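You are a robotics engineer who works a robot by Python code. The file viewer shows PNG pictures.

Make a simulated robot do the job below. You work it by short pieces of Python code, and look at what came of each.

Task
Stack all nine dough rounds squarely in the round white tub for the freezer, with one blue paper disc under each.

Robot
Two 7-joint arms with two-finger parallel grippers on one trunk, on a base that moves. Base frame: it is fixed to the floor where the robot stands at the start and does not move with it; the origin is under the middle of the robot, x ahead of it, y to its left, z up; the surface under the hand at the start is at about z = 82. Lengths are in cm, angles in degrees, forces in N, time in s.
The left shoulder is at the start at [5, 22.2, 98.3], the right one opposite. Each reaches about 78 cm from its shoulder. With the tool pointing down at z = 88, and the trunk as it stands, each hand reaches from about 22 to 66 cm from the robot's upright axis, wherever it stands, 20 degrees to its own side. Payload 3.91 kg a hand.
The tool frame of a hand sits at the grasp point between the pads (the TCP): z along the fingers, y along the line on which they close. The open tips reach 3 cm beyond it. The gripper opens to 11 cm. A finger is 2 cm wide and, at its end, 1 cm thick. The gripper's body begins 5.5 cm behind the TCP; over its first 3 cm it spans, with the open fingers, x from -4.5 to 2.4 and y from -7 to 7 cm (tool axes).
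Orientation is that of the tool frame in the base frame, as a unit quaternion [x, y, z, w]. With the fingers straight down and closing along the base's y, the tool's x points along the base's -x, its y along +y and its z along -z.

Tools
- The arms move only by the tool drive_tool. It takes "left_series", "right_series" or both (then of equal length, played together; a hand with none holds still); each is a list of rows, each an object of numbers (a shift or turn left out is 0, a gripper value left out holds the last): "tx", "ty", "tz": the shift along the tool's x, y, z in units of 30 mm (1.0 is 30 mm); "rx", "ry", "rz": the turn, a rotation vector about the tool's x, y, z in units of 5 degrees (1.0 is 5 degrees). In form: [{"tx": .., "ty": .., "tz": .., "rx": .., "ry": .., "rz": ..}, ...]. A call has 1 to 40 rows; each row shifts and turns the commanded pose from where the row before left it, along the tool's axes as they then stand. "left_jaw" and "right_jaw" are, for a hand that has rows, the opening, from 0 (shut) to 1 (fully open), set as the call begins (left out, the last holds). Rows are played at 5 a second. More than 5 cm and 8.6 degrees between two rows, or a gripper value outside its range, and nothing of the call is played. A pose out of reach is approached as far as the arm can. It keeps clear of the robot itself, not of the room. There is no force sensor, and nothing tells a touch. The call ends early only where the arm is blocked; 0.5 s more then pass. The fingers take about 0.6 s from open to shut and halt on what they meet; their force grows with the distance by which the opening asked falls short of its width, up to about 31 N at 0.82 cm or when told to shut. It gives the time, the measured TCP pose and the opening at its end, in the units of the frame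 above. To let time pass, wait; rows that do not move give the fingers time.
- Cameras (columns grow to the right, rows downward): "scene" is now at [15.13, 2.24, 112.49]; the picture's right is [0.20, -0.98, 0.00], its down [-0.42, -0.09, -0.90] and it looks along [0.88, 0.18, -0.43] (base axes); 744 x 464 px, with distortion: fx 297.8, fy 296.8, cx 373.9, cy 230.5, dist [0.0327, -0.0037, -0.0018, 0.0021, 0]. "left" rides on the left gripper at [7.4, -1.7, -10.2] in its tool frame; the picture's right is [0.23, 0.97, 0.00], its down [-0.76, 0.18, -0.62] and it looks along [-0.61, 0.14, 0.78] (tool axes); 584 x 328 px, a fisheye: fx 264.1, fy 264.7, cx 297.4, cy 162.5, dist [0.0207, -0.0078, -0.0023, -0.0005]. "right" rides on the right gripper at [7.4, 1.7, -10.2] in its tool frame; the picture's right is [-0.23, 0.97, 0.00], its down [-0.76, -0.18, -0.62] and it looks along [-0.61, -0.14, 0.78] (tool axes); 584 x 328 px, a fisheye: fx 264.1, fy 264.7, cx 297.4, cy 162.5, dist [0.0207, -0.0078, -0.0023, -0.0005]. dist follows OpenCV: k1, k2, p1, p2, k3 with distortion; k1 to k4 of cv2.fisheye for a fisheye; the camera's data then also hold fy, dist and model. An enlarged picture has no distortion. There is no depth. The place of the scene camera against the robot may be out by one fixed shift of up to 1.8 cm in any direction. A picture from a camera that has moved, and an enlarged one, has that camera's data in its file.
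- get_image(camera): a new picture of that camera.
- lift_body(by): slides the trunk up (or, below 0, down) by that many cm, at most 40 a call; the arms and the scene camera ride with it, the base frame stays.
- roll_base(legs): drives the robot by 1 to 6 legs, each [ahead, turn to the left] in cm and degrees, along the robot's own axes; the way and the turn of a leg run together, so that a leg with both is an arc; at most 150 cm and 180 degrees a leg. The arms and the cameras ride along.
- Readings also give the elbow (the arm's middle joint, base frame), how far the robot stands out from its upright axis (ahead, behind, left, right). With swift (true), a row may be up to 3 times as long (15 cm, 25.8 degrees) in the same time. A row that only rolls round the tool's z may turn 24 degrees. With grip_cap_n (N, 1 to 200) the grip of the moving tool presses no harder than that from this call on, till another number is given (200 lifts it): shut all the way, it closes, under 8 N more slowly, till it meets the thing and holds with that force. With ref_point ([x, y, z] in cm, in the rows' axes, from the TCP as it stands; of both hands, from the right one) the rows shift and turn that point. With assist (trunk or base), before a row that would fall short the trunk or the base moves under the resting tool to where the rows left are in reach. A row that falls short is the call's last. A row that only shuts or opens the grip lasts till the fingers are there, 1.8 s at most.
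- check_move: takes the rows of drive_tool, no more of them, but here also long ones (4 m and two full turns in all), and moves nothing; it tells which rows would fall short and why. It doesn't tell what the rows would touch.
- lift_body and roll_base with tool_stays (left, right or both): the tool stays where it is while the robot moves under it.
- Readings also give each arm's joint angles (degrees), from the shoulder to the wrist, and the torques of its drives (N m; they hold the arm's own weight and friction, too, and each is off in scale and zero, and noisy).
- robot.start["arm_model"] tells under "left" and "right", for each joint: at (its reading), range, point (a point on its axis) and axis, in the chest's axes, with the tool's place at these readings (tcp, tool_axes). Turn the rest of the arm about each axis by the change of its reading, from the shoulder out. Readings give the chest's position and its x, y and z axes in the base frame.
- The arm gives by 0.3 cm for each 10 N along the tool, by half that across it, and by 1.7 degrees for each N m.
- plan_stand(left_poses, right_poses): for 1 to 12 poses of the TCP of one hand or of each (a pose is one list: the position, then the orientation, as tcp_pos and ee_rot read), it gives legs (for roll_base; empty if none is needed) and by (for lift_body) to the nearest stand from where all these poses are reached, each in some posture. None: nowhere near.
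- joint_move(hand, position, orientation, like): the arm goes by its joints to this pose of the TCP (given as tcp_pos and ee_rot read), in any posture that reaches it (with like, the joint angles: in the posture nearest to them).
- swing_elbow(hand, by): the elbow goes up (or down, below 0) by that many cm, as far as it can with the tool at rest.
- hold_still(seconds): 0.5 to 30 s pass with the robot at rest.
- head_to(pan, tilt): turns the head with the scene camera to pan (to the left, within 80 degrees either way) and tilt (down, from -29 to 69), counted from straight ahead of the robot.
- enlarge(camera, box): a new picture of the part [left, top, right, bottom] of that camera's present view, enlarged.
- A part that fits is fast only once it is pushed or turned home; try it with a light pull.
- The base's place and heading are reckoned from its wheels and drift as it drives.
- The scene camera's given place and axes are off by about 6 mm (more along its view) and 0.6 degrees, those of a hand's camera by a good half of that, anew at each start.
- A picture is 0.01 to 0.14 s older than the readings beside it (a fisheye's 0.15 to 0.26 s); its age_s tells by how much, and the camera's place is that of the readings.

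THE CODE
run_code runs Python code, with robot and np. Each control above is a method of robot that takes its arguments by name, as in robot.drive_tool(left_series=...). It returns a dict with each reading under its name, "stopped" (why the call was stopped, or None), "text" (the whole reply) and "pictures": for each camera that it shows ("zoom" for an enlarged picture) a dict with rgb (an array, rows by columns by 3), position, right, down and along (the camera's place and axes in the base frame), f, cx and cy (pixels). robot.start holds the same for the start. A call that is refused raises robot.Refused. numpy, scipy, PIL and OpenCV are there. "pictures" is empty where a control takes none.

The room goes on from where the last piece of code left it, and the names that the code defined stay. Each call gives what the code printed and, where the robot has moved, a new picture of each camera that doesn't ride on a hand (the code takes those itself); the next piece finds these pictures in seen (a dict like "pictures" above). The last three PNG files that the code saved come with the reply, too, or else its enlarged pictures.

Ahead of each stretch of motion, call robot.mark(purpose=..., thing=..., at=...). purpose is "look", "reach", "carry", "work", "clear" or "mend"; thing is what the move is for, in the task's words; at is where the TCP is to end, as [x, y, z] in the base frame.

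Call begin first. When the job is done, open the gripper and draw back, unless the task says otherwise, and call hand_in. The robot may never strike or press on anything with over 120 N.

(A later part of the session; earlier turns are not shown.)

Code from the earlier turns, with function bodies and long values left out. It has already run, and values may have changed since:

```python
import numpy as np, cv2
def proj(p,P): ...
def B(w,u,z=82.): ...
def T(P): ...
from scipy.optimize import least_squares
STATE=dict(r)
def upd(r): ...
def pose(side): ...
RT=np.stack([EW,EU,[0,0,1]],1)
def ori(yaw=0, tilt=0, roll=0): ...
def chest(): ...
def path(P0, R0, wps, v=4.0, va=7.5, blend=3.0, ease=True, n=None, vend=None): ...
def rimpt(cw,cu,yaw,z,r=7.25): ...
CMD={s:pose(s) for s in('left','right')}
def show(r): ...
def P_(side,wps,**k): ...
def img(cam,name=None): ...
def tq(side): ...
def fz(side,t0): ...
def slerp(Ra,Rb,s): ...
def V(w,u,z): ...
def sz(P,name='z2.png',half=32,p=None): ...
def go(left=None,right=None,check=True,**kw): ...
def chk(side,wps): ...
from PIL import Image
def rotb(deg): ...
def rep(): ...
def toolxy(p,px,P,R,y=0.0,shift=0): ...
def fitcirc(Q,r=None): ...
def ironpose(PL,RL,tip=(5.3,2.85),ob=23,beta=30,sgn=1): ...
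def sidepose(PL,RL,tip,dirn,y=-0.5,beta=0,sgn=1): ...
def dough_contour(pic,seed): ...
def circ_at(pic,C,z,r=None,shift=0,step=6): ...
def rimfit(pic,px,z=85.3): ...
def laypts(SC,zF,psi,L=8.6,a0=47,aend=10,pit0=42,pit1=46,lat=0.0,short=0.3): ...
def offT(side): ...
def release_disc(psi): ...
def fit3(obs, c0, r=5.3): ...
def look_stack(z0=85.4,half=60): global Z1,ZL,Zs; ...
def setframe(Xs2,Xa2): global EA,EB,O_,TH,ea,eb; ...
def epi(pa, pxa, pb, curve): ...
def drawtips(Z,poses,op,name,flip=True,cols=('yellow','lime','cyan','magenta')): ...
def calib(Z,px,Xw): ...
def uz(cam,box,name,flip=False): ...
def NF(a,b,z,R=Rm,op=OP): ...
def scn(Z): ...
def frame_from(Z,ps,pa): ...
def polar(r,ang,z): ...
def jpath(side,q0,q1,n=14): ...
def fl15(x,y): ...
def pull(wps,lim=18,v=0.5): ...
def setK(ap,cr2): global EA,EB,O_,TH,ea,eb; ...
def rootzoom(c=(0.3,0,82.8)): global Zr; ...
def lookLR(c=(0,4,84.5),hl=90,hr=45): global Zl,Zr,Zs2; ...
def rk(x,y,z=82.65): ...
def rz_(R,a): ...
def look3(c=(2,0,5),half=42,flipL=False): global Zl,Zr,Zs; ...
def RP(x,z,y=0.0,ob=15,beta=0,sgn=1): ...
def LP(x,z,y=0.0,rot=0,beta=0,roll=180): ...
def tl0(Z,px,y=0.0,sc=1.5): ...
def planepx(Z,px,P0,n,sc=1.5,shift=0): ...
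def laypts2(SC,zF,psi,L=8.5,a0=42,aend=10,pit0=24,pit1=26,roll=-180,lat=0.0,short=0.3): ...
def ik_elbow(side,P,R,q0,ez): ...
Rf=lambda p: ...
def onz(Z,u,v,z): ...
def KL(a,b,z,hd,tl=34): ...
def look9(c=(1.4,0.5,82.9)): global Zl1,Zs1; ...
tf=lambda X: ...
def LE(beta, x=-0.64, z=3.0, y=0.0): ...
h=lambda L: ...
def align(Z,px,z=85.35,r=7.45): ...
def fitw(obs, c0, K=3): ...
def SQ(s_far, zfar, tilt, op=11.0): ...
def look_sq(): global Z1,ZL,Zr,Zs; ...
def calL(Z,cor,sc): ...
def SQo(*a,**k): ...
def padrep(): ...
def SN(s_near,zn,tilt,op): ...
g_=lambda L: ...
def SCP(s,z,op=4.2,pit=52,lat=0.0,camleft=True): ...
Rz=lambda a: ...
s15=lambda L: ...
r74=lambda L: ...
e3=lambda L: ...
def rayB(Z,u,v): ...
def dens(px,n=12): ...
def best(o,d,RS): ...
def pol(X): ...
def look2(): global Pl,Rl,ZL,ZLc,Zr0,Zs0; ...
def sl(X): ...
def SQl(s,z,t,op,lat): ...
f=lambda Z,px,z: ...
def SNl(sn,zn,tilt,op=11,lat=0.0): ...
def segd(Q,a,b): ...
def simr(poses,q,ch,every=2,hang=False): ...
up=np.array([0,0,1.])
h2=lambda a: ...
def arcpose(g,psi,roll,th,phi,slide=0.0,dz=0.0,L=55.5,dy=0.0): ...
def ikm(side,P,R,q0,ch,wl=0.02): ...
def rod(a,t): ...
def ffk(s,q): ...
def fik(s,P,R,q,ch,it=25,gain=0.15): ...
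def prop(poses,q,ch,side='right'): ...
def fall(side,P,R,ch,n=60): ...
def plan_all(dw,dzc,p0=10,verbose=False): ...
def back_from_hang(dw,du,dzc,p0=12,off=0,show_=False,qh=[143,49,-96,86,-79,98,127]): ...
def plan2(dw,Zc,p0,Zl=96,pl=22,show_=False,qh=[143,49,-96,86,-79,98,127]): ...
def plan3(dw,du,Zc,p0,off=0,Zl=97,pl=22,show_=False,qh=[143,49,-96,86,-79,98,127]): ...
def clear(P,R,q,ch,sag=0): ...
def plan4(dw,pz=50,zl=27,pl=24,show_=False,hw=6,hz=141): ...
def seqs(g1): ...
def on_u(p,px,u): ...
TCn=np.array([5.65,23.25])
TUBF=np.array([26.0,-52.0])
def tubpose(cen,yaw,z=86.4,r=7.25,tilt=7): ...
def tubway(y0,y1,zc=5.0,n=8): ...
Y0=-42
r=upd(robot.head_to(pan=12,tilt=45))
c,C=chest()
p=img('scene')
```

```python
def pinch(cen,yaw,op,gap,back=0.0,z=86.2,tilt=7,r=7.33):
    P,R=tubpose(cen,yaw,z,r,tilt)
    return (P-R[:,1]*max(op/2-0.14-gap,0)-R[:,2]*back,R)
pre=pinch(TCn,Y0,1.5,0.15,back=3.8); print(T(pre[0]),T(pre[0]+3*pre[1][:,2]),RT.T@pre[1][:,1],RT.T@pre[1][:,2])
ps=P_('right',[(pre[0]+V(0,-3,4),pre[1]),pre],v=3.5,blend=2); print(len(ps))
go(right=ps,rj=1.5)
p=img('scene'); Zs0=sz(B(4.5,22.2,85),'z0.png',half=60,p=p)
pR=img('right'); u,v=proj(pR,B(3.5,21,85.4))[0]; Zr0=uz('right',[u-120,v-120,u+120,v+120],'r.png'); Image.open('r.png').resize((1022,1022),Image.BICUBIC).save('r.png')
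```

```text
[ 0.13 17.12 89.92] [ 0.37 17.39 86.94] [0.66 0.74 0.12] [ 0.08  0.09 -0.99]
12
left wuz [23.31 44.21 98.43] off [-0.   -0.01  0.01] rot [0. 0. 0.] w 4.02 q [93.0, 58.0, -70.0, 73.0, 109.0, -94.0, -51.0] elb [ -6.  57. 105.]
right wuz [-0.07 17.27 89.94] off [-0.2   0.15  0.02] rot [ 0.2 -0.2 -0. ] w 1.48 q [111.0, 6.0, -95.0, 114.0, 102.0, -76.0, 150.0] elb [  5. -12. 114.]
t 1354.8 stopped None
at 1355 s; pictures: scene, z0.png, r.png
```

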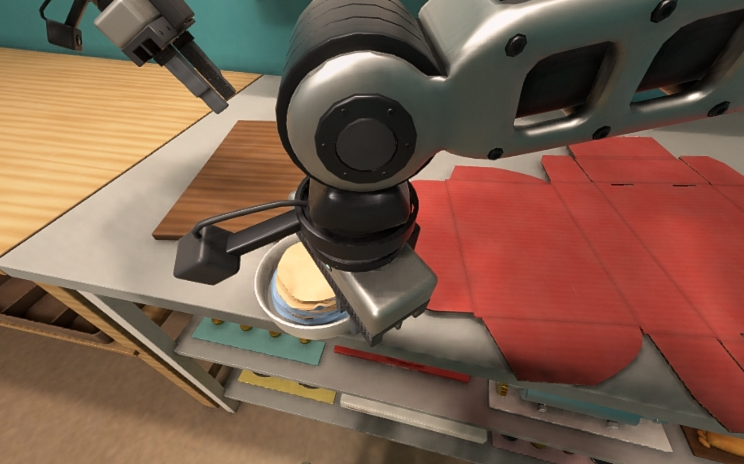

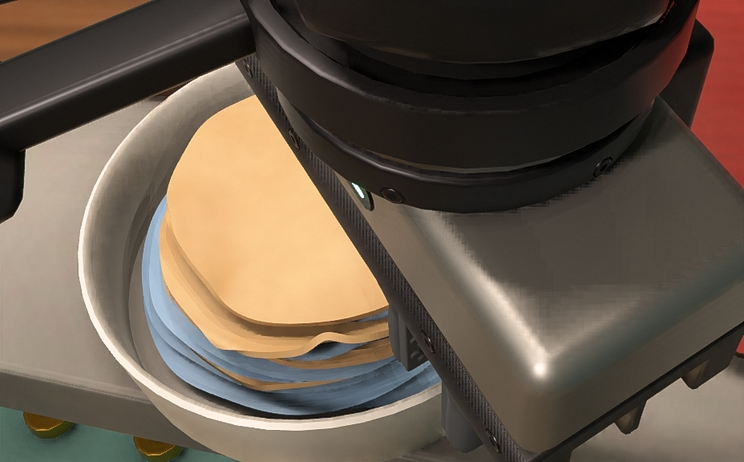

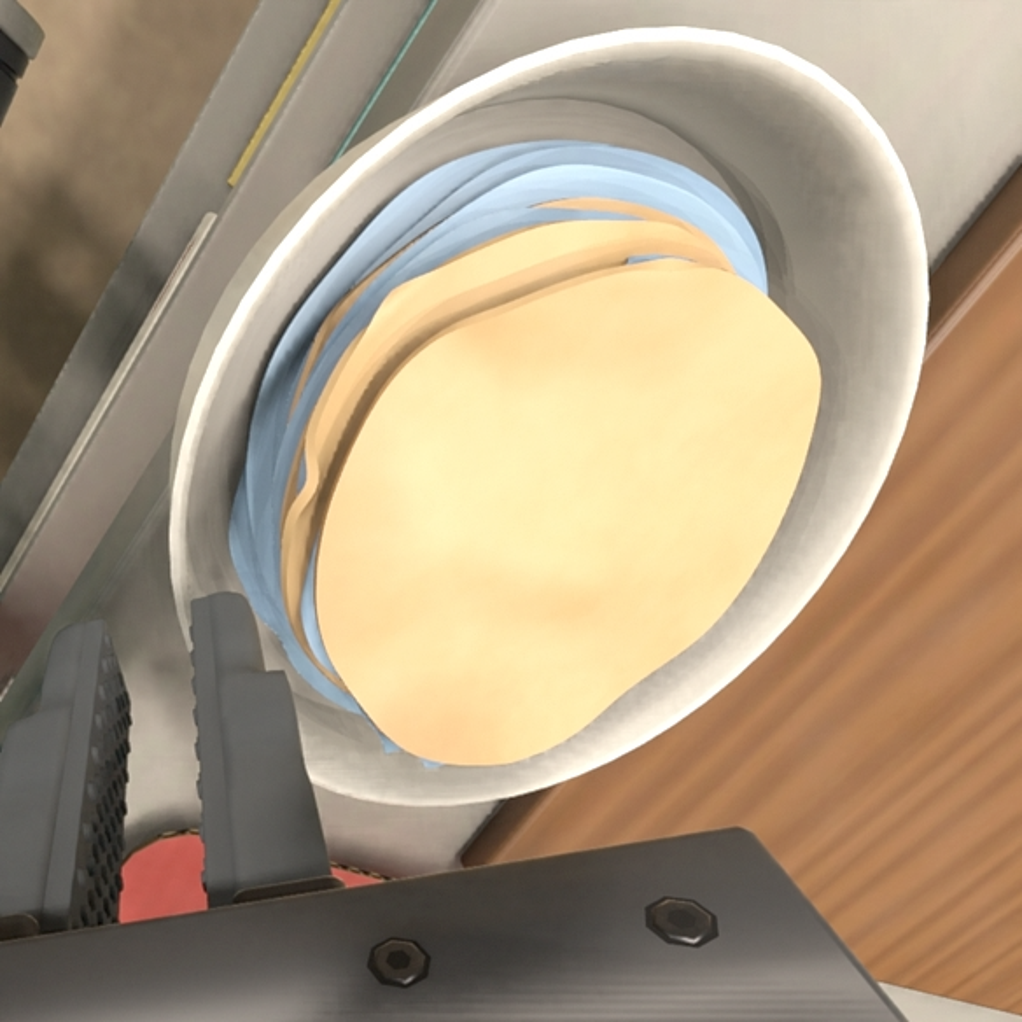

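```python
rr=r74([(169,540),(178,450),(205,360),(250,275),(320,190),(400,122),(500,66),(600,34),(680,27),(770,44),(850,95),(905,175),(929,290),(912,400),(860,535),(790,635),(700,712),(600,765),(510,797),(430,806),(350,798),(178,610)])
def rimfit(Z,px,r=7.38,tilt=False,x0=None):
    RS=[rayB(Z,*p) for p in px]
    def f(x):
        n=np.array([x[3],x[4],1.]) if tilt else np.array([0,0,1.]); n/=np.linalg.norm(n)
        return [np.linalg.norm(o+d*((x[:3]-o)@n)/(d@n)-x[:3])-r for o,d in RS]
    s=least_squares(f,x0 if x0 is not None else [5.6,23.2,85.4,0,0]); return s.x,round(float(np.sqrt(np.mean(s.fun**2))),3)
Pr,Rr=pose('right')
print(rimfit(Zr0,rr)); print(rimfit(Zr0,rr,tilt=True))
for y in (0.74,-0.74):
    for x in (1,-1): print(y,x,(proj(Zr0,Pr+Rr@np.array([x,y,3.0]))[0]*1.75).round())
for px in [(245,450),(230,530),(240,590),(270,635),(310,680),(355,712)]:
    print(px,[[float(x) for x in pol(onz(Zr0,*r74([px])[0],z))[:2]] for z in (82.5,83.5,84.5)])
```

```text
(array([ 5.41, 23.  , 85.32,  0.  ,  0.  ]), 0.065)
(array([ 5.44, 23.01, 85.17, -0.02, -0.  ]), 0.049)
0.74 1 [205. 596.]
0.74 -1 [225. 688.]
-0.74 1 [124. 613.]
-0.74 -1 [151. 702.]
(245, 450) [[208.0, 5.66], [205.0, 5.91], [203.0, 6.17]]
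(230, 530) [[225.0, 5.96], [221.0, 6.1], [218.0, 6.26]]
(240, 590) [[240.0, 6.11], [235.0, 6.13], [230.0, 6.19]]
(270, 635) [[254.0, 6.07], [248.0, 5.96], [242.0, 5.91]]
(310, 680) [[271.0, 6.3], [265.0, 6.01], [258.0, 5.78]]
(355, 712) [[286.0, 6.68], [280.0, 6.19], [274.0, 5.78]]
at 1355 s; pictures: none, as the robot has not moved
```

```python
TCn=np.array([5.62,23.22])
a1=pinch(TCn,Y0,1.5,0.25,back=1.7); a2=pinch(TCn,Y0,1.5,0.10,back=1.1); a3=pinch(TCn,Y0,1.5,0.08,back=-0.0,z=86.4,r=7.355)
T0r=tq('right')
go(right=P_('right',[a1,a2,a3],v=0.8,blend=0.2),quiet=True)
print(offT('right'),fz('right',T0r),T(pose('right')[0]))
def lookR(P=None,half=120):
    global Zr0
    pR=img('right'); Pr,Rr=pose('right'); P=Pr+Rr@np.array([0,4.5,0.3]) if P is None else P
    u,v=proj(pR,P)[0]; Zr0=uz('right',[u-half,v-half-25,u+half,v+half-25],'r.png'); Image.open('r.png').resize((1022,1022),Image.BICUBIC).save('r.png')
lookR(half=135); Zs0=sz(B(4.5,22.2,85),'z0.png',half=60)
```

```text
[-0.23 -0.05  1.92] [-6.1 -2.6 40.6] [ 0.12 17.31 88.26]
at 1356 s; pictures: scene, r.png, z0.png
```

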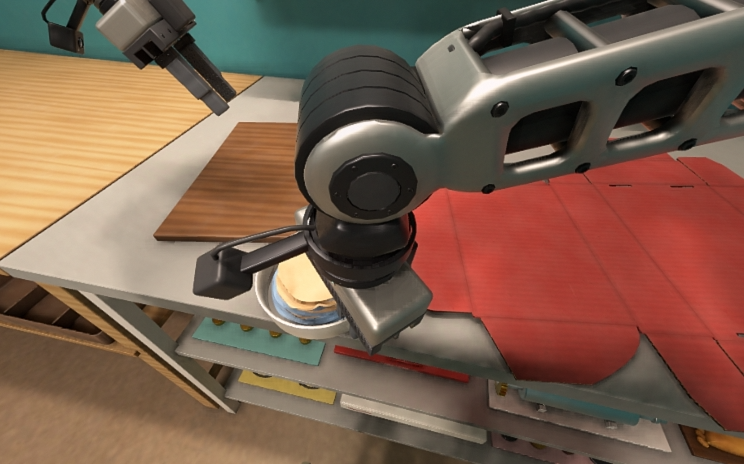

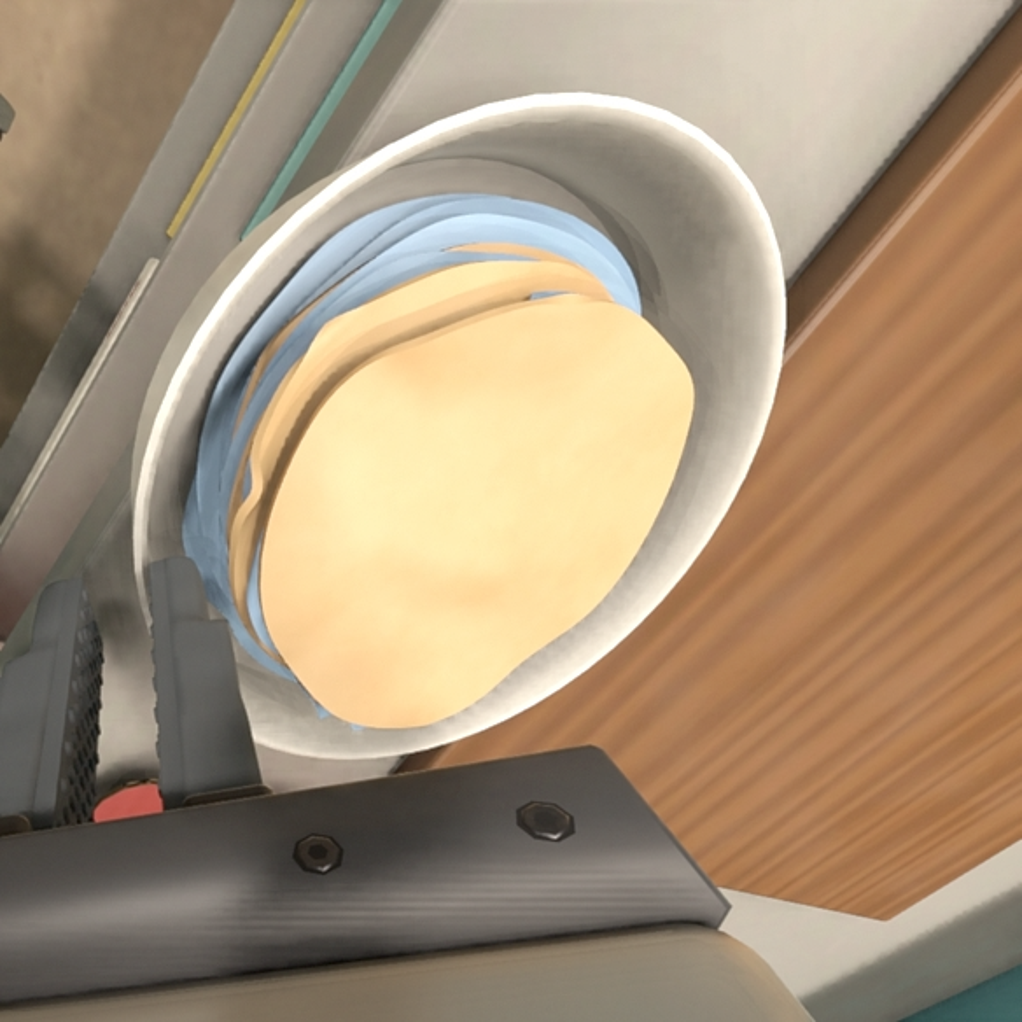

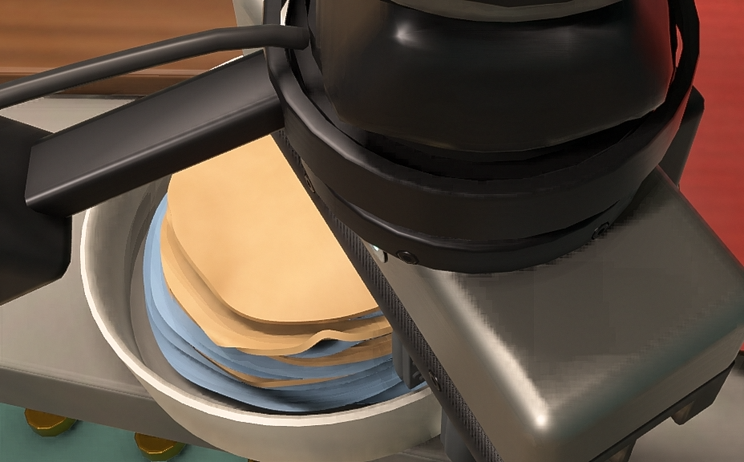

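```python
robot.mark(purpose='mend',thing='round white tub (finger landed on the rim)',at=a3[0].tolist())
go(right=P_('right',[pinch(TCn,Y0,1.5,0.25,back=2.6)],v=1.0),quiet=True)
print(offT('right'),fz('right',T0r),T(pose('right')[0]))
lookR(half=135)
Pr,Rr=pose('right'); u,v=proj(img('right'),Pr+Rr@np.array([0,0.3,3]))[0]; Zt=uz('right',[u-35,v-40,u+35,v+30],'z1.png'); Image.open('z1.png').resize((1022,1022),Image.BICUBIC).save('z1.png')
```

```text
[-0.27  0.06  0.42] [-0.2 -0.7  0.9] [-0.   17.33 89.16]
at 1358 s; pictures: scene, r.png, z1.png
```

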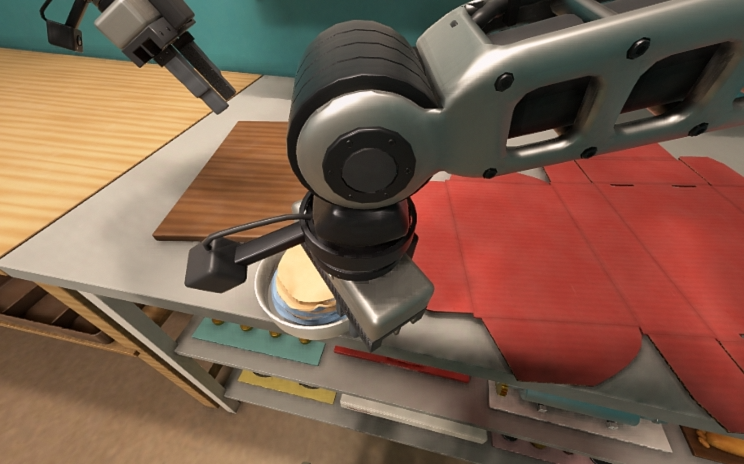

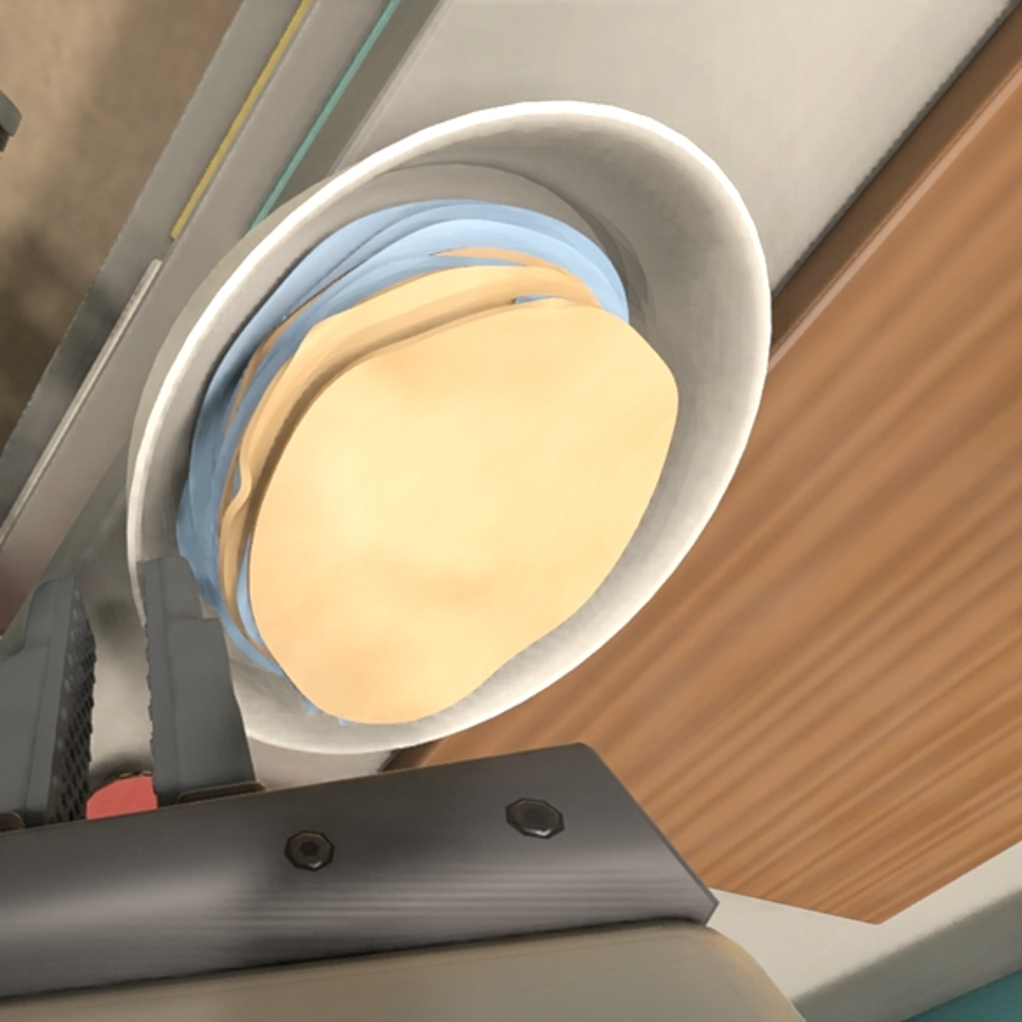

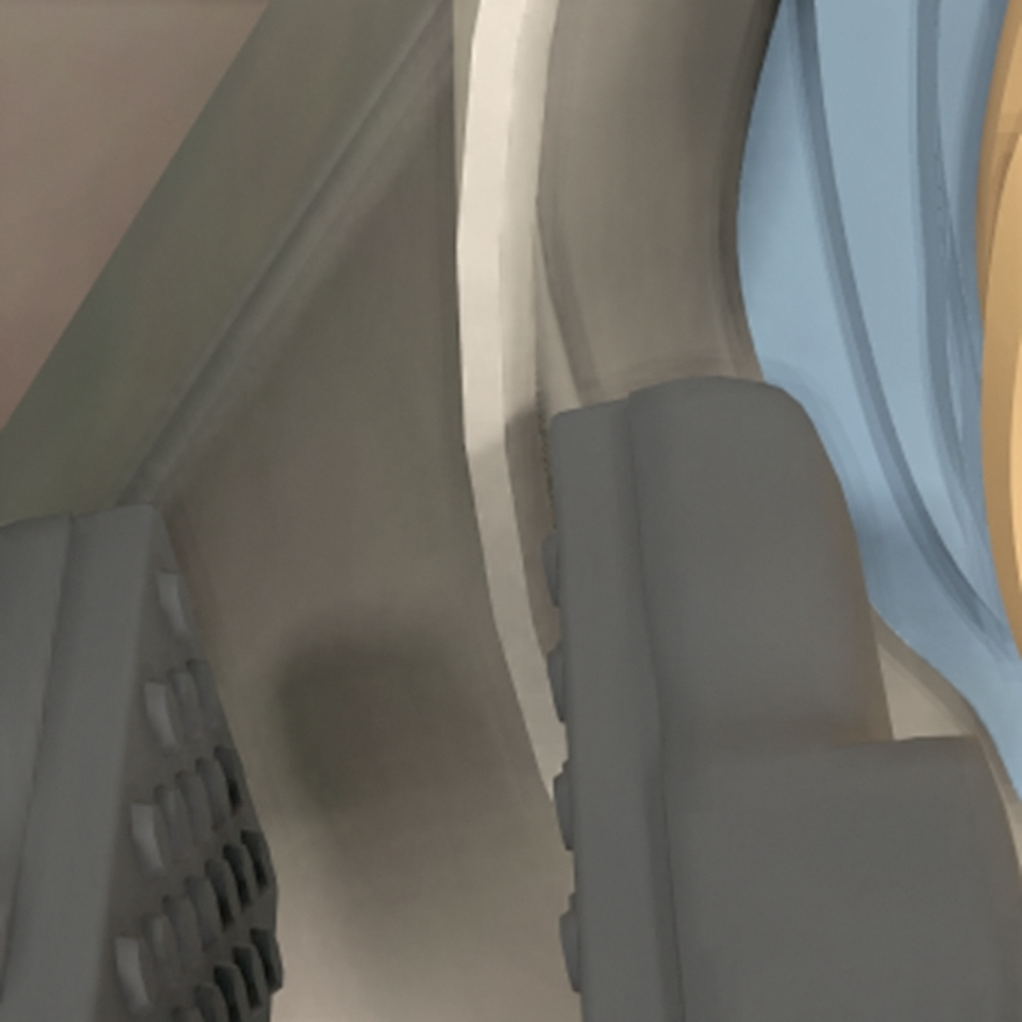

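```python
b1=pinch(TCn,Y0,1.5,0.55,back=2.3); b2=pinch(TCn,Y0,1.5,0.5,back=1.45)
go(right=P_('right',[b1,b2],v=0.5,blend=0.1),quiet=True)
print(offT('right'),fz('right',T0r),T(pose('right')[0]))
Pr,Rr=pose('right'); u,v=proj(img('right'),Pr+Rr@np.array([0,0.3,3]))[0]; Zt=uz('right',[u-35,v-40,u+35,v+30],'z1.png'); Image.open('z1.png').resize((1022,1022),Image.BICUBIC).save('z1.png')
```

```text
[-0.27 -0.06  0.25] [ 0.2 -2.1  2.4] [ 0.25 17.5  87.88]
at 1359 s; pictures: scene, z1.png
```

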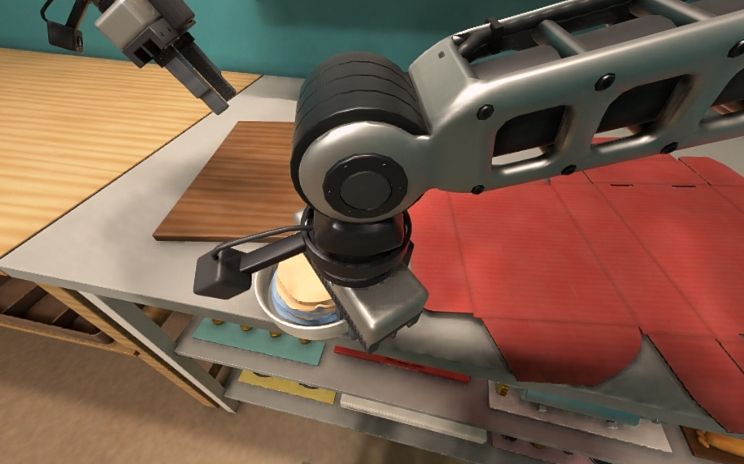

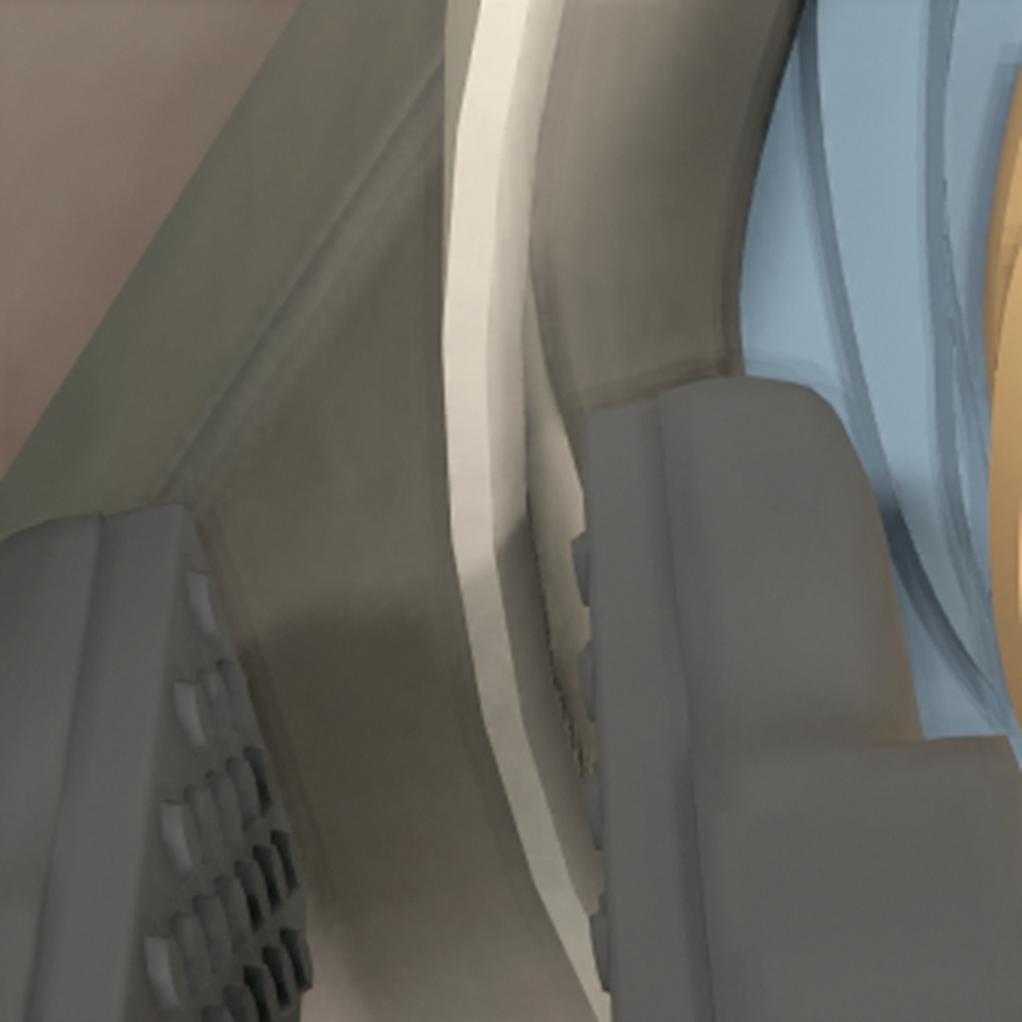

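```python
robot.mark(purpose='reach',thing='round white tub',at=a3[0].tolist())
b3=pinch(TCn,Y0,1.5,0.3,back=1.1); b4=pinch(TCn,Y0,1.5,0.28,back=0.1)
go(right=P_('right',[b3,b4],v=0.45,blend=0.1),quiet=True)
print(offT('right'),fz('right',T0r),T(pose('right')[0]))
lookR(half=135)
Pr,Rr=pose('right'); u,v=proj(img('right'),Pr+Rr@np.array([0,0.3,3]))[0]; Zt=uz('right',[u-35,v-40,u+35,v+30],'z1.png'); Image.open('z1.png').resize((1022,1022),Image.BICUBIC).save('z1.png')
```

```text
[-0.26  0.02  0.24] [0.8 0.6 0.8] [ 0.23 17.54 86.5 ]
at 1360 s; pictures: scene, r.png, z1.png
```

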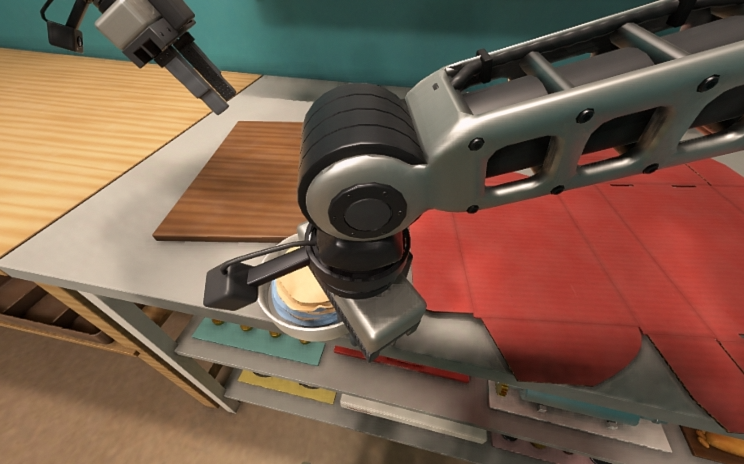

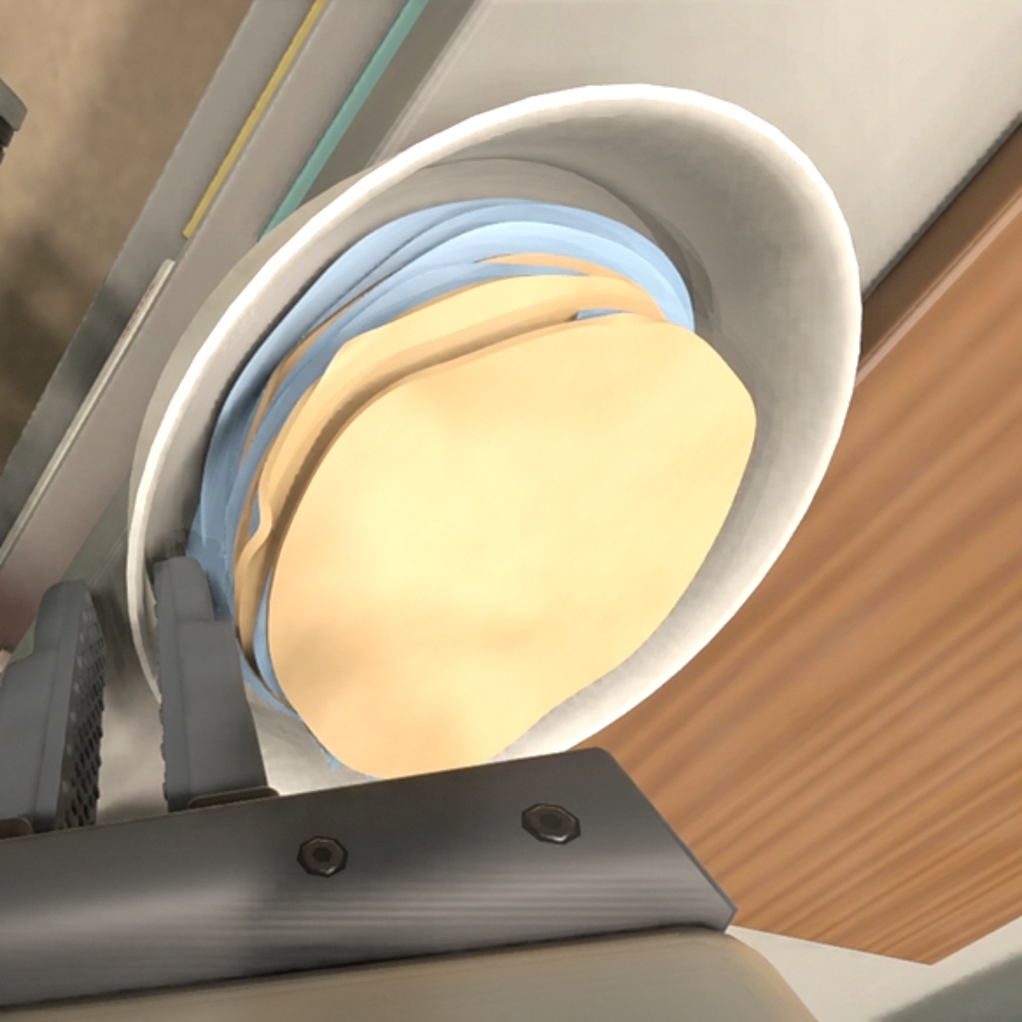

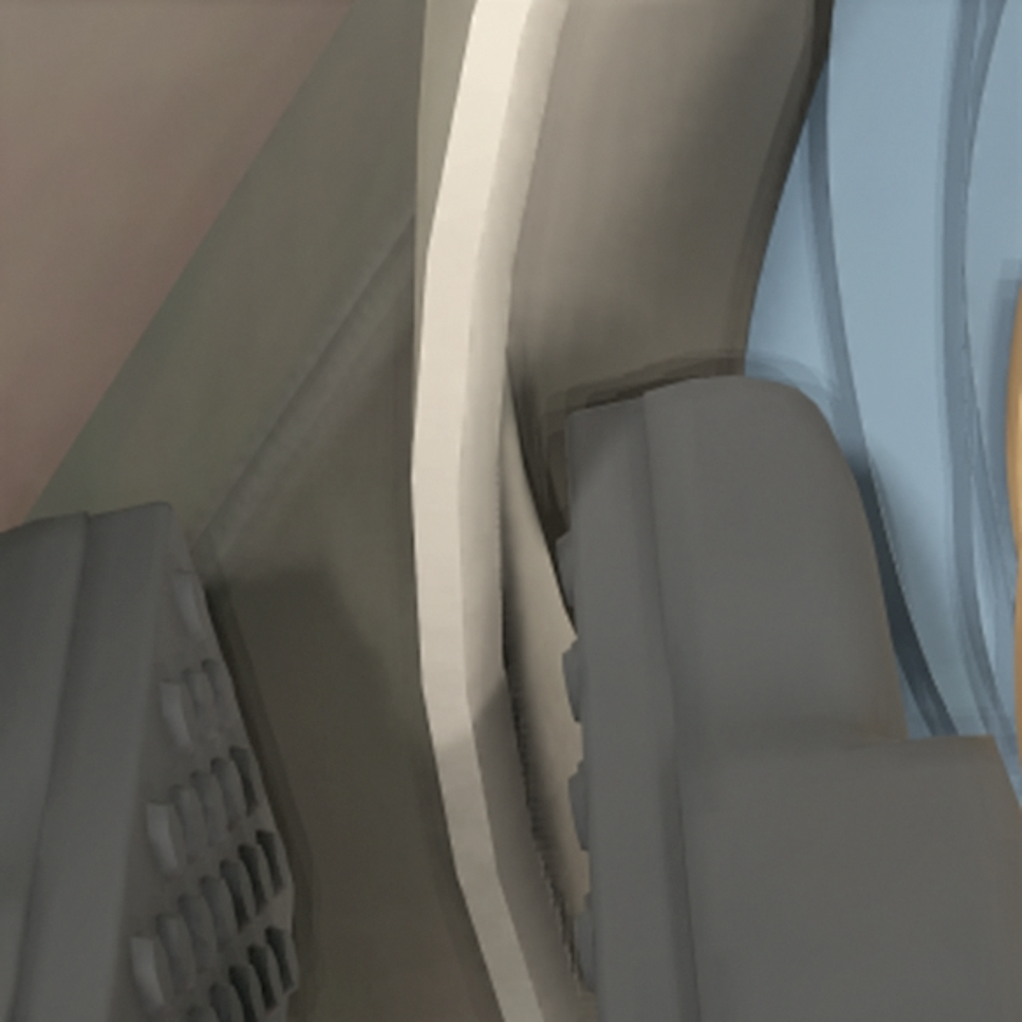

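```python
Pc=(b4[0]+0.12*b4[1][:,1],b4[1])
go(right=[Pc],rj=0.7,quiet=True)
go(right=[Pc],rj=0,quiet=True)
print(STATE['right_width'],offT('right'),fz('right',T0r))
lookR(half=135); Image.open('r.png').save('r0.png'); Zr_a=Zr0; Pa,Ra=pose('right')
L=img('left'); u,v=proj(L,B(5.6,23.2,85.5))[0]; ZLa=uz('left',[u-62,v-62,u+62,v+62],'l0.png')
robot.mark(purpose='carry',thing='round white tub',at=tubpose(TUBF,Y0-60)[0].tolist())
go(right=P_('right',[(Pc[0]+1.5*up,Pc[1])],v=0.4),quiet=True)
print(STATE['right_width'],offT('right'),fz('right',T0r))
lookR(half=135); Zr_b=Zr0; Pb,Rb=pose('right')
L=img('left'); ZLb=uz('left',[u-62,v-62,u+62,v+62],'l1.png')
Image.fromarray(np.hstack([np.array(Image.open('l0.png')),np.array(Image.open('l1.png'))])).save('z1.png')
Image.open('r0.png').save('r0.png'); Image.open('r.png').save('r.png')
```

```text
0.4 [-0.17  0.13  0.26] [ 0.7 -0.6  1.5]
0.35 [-0.18  0.    0.21] [ 0.1 -1.2 -2.2]
at 1363 s; pictures: scene, z1.png, r0.png, r.png
```

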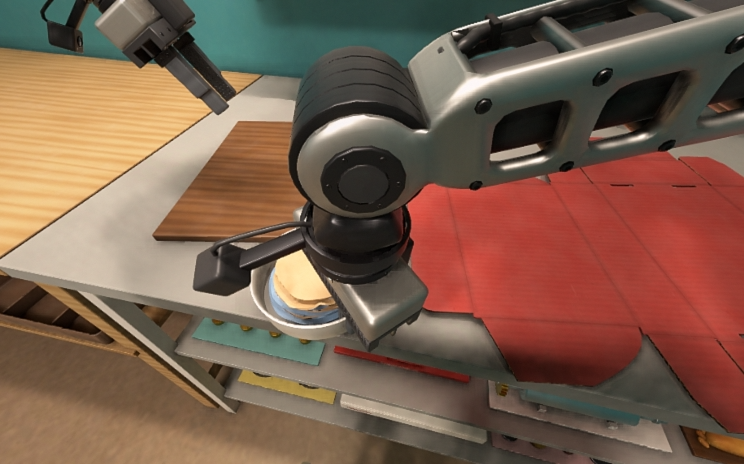

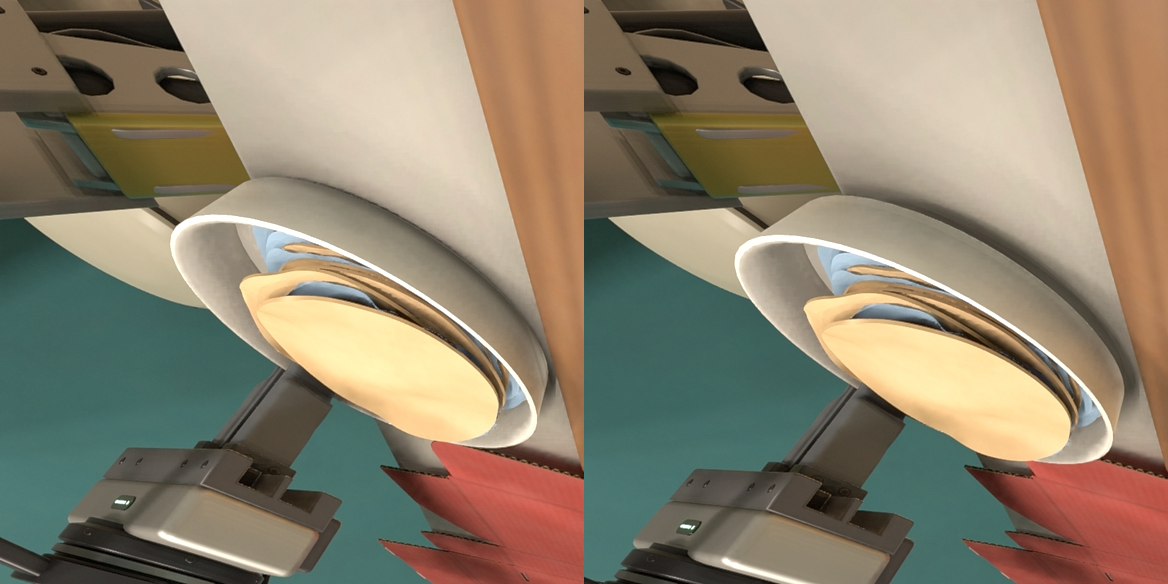

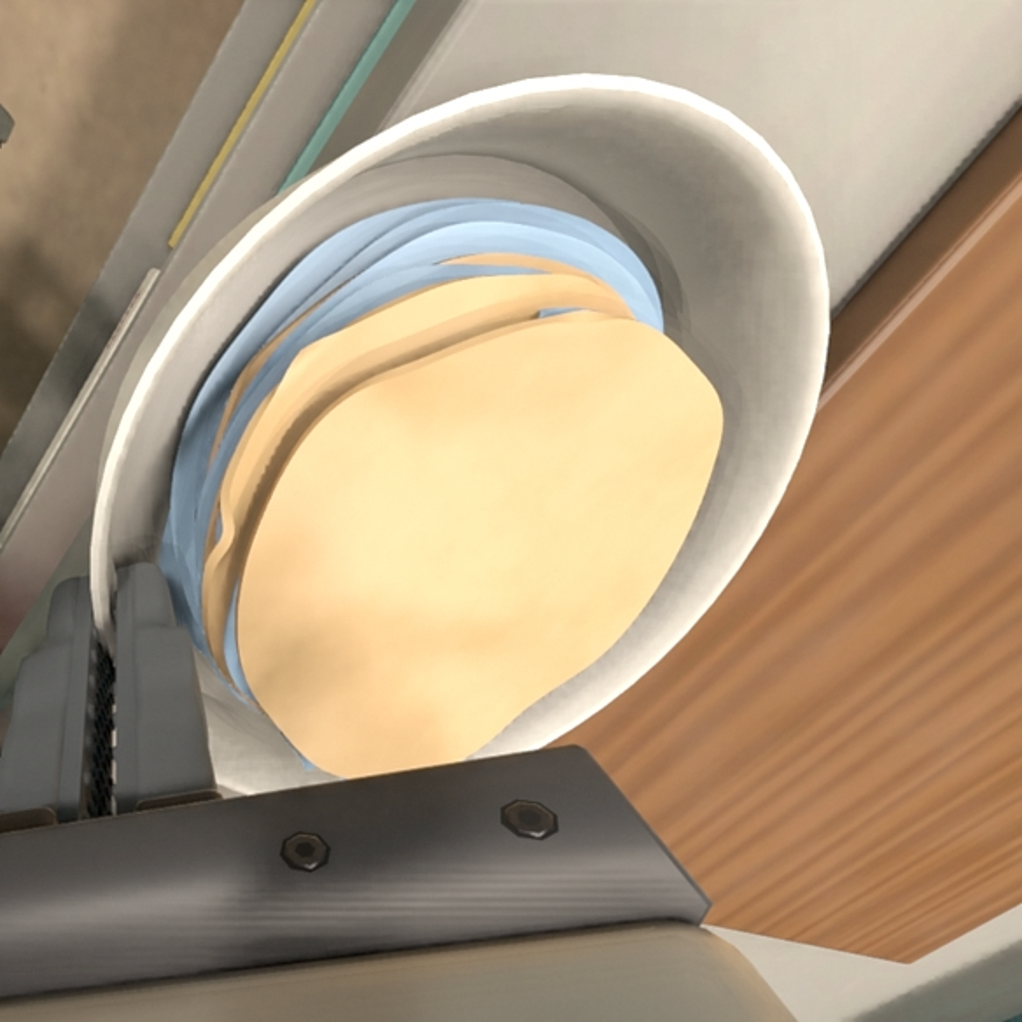

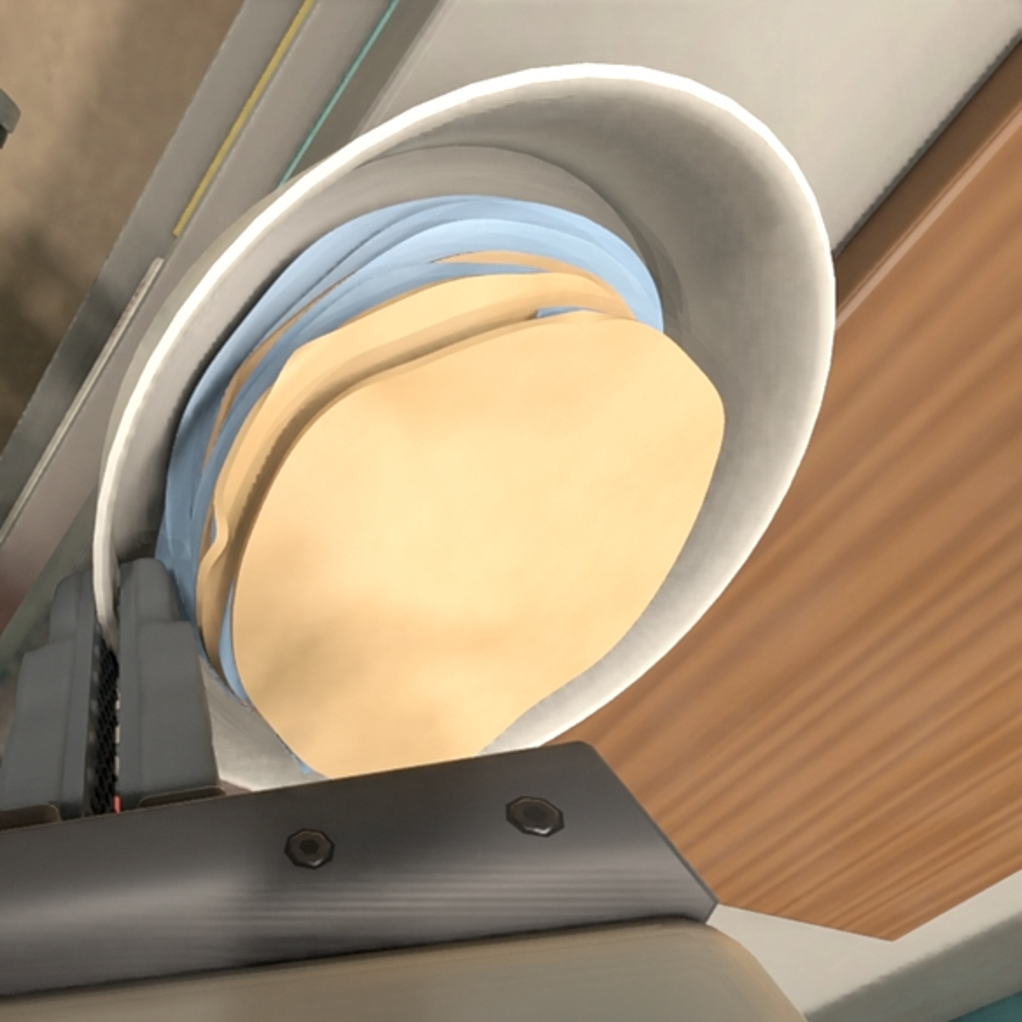

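```python
Pg_,Rg_=Pc; offs=RT.T@(Pg_-B(*TCn,0))   # grip point against the tub's axis
def carry(s_,dz,cen1=None):
    cen1=TUBF if cen1 is None else cen1
    a=-60*s_; cen=TCn+(cen1-TCn)*s_
    return (B(*cen,dz)+Rz(a)@(Pg_-B(*TCn,0)),Rz(a)@Rg_)
print(chk('right',[carry(s_,4) for s_ in (0.02,0.2,0.4,0.6,0.8,1)]+[carry(1,0)])[:200])
def spath(wps,n,ta=0.35):
    # smooth speed profile along a dense path
    D=path(*CMD['right'],wps,v=0.1,va=0.25,blend=1.5,ease=False); D=[CMD['right']]+D; N=len(D)-1
    t=np.linspace(0,1,2001); w=np.minimum(1,np.minimum(t,1-t)/ta); vv=np.sin(w*np.pi/2)**2*0.75+0.25*w; S=np.cumsum(vv); S/=S[-1]
    out=[]
    for k in range(1,n+1):
        x=np.interp(k/n,t,S)*N; i=min(int(x),N-1); f=x-i
        out.append((D[i][0]*(1-f)+D[i+1][0]*f,slerp(D[i][1],D[i+1][1],f)))
    out[-1]=wps[-1]; return out
ps=spath([carry(0.02,3.6),carry(0.1,4),carry(0.2,4)],12)
print(np.round([np.linalg.norm(b[0]-a[0]) for a,b in zip([CMD['right']]+ps,ps)],2))
go(right=ps,quiet=True)
print(STATE['right_width'],offT('right'))
def lookfix(name):
    z=uz('right',BOXR,name); Image.open(name).resize((1022,1022),Image.BICUBIC).save(name); return z
Pr,Rr=pose('right'); u,v=proj(img('right'),Pr+Rr@np.array([0,4.5,0.3]))[0]; BOXR=[u-135,v-160,u+135,v+110]
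Image.open('r.png').save('r0.png'); Zr_c=lookfix('r.png')
```

```text
every row is in reach
[0.13 0.6  1.19 1.6  1.96 1.96 1.96 1.96 1.77 1.24 0.6  0.12]
0.35 [-0.08 -0.06  0.03]
at 1366 s; pictures: scene, r0.png, r.png
```

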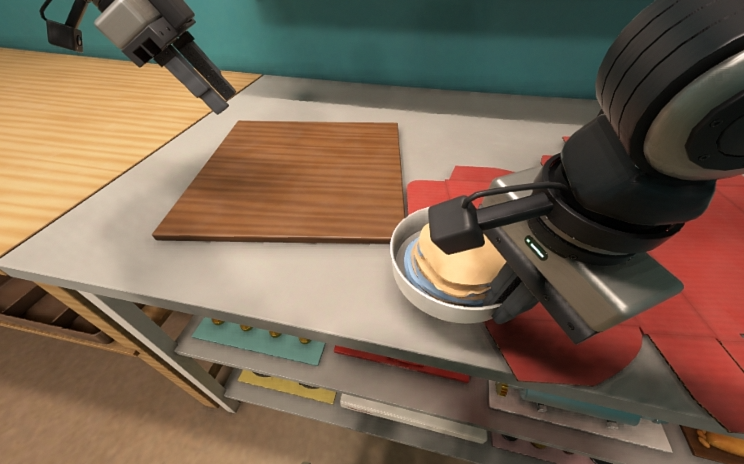

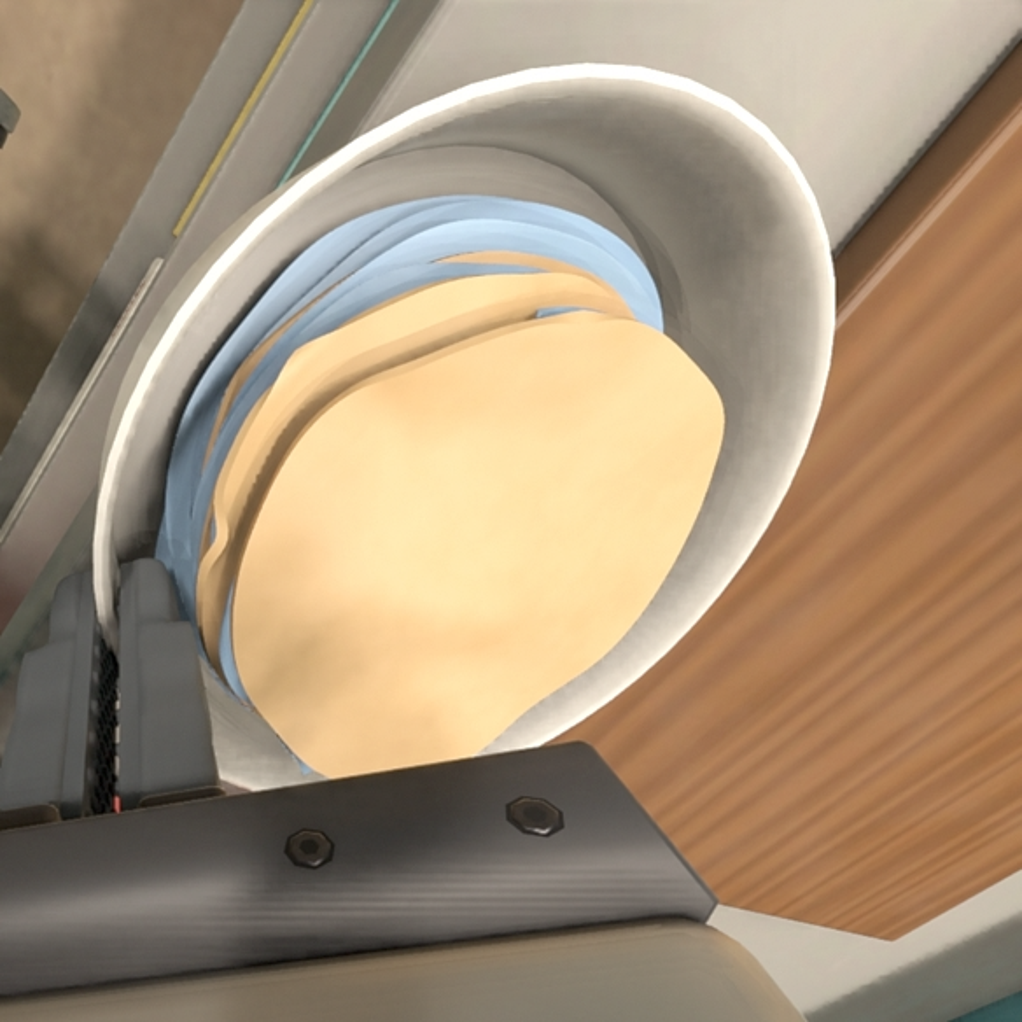

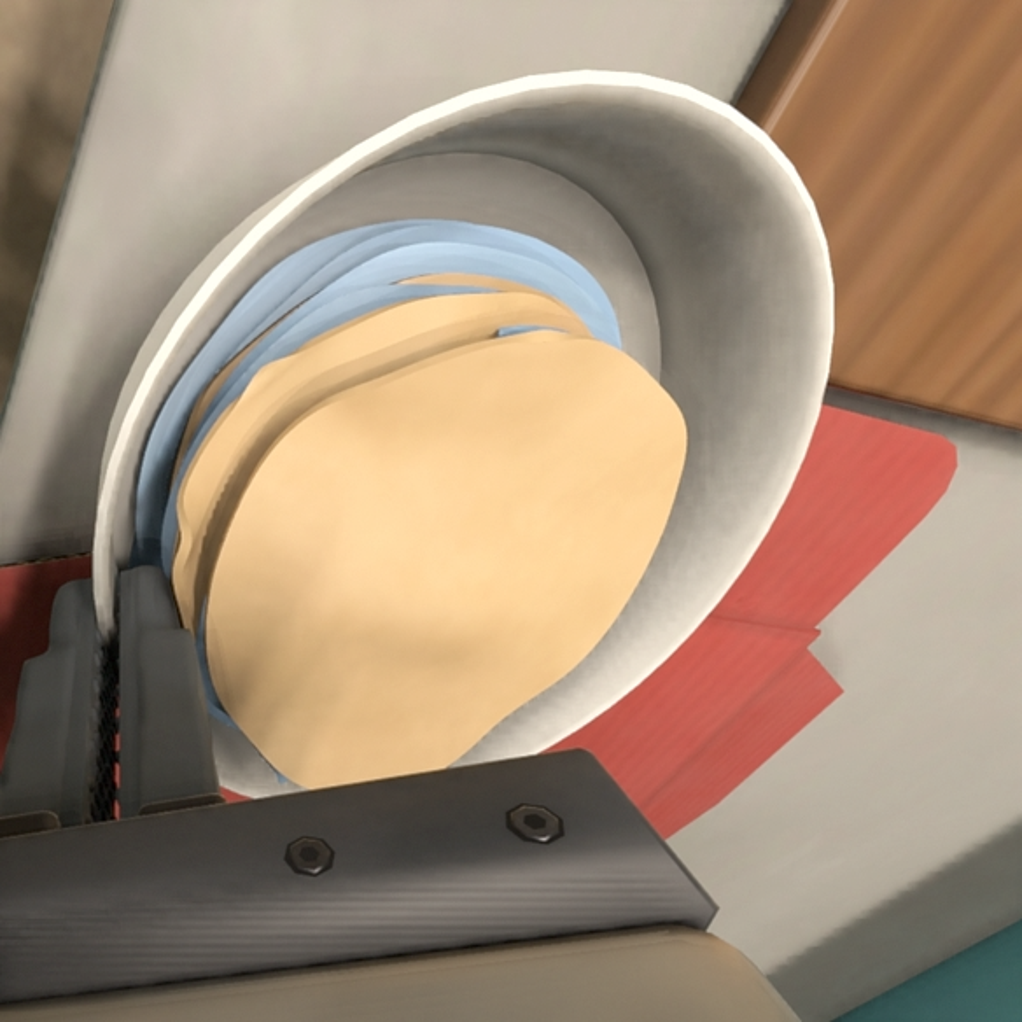

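```python
Pr,Rr=pose('right')
rc=r74([(93,540),(103,455),(135,375),(190,295),(260,218),(340,155),(430,106),(520,77),(590,69),(680,82),(760,125),(812,195),(834,290),(822,400),(780,520),(715,620),(640,697),(560,745),(290,797),(230,793)])
rb=r74([(95,535),(105,450),(137,370),(192,290),(262,213),(342,150),(432,101),(522,72),(592,63),(682,76),(762,120),(814,190),(836,285),(824,395),(782,515),(717,615),(642,692),(565,738),(270,790),(225,785)])
ra=r74([(90,540),(100,455),(132,376),(187,297),(257,221),(337,159),(427,110),(517,81),(587,73),(677,86),(757,129),(808,198),(830,292),(818,402),(776,522),(711,622),(636,698),(560,742),(265,797),(222,792)])
for nm,Z,px,x0 in (('a',Zr_a,ra,[5.6,23.2,85.4,0,0]),('b',Zr_b,rb,[5.6,23.2,87,0,0]),('c',Zr_c,rc,[9.7,8,89.4,0,0])):
    x,e=rimfit(Z,px,tilt=True,x0=x0); print(nm,x[:3].round(2),np.degrees(x[3:]).round(1),e)
p=img('scene'); Zs0=sz(B(9.0,8,89),'z0.png',half=72,p=p)
L=img('left'); u,v=proj(L,B(9.7,8,89))[0]; ZLc=uz('left',[u-45,v-45,u+45,v+45],'l1.png'); Image.open('l1.png').rotate(180).resize((1022,1022),Image.BICUBIC).save('l1.png')
Zr_d=lookfix('r.png')
```

```text
a [ 5.18 22.82 85.18] [-1.8 -0.3] 0.081
b [ 5.14 22.87 86.52] [-1.9  0.3] 0.08
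c [ 9.12  7.81 89.1 ] [-2.4  0.4] 0.092
at 1366 s; pictures: z0.png, l1.png, r.png
```

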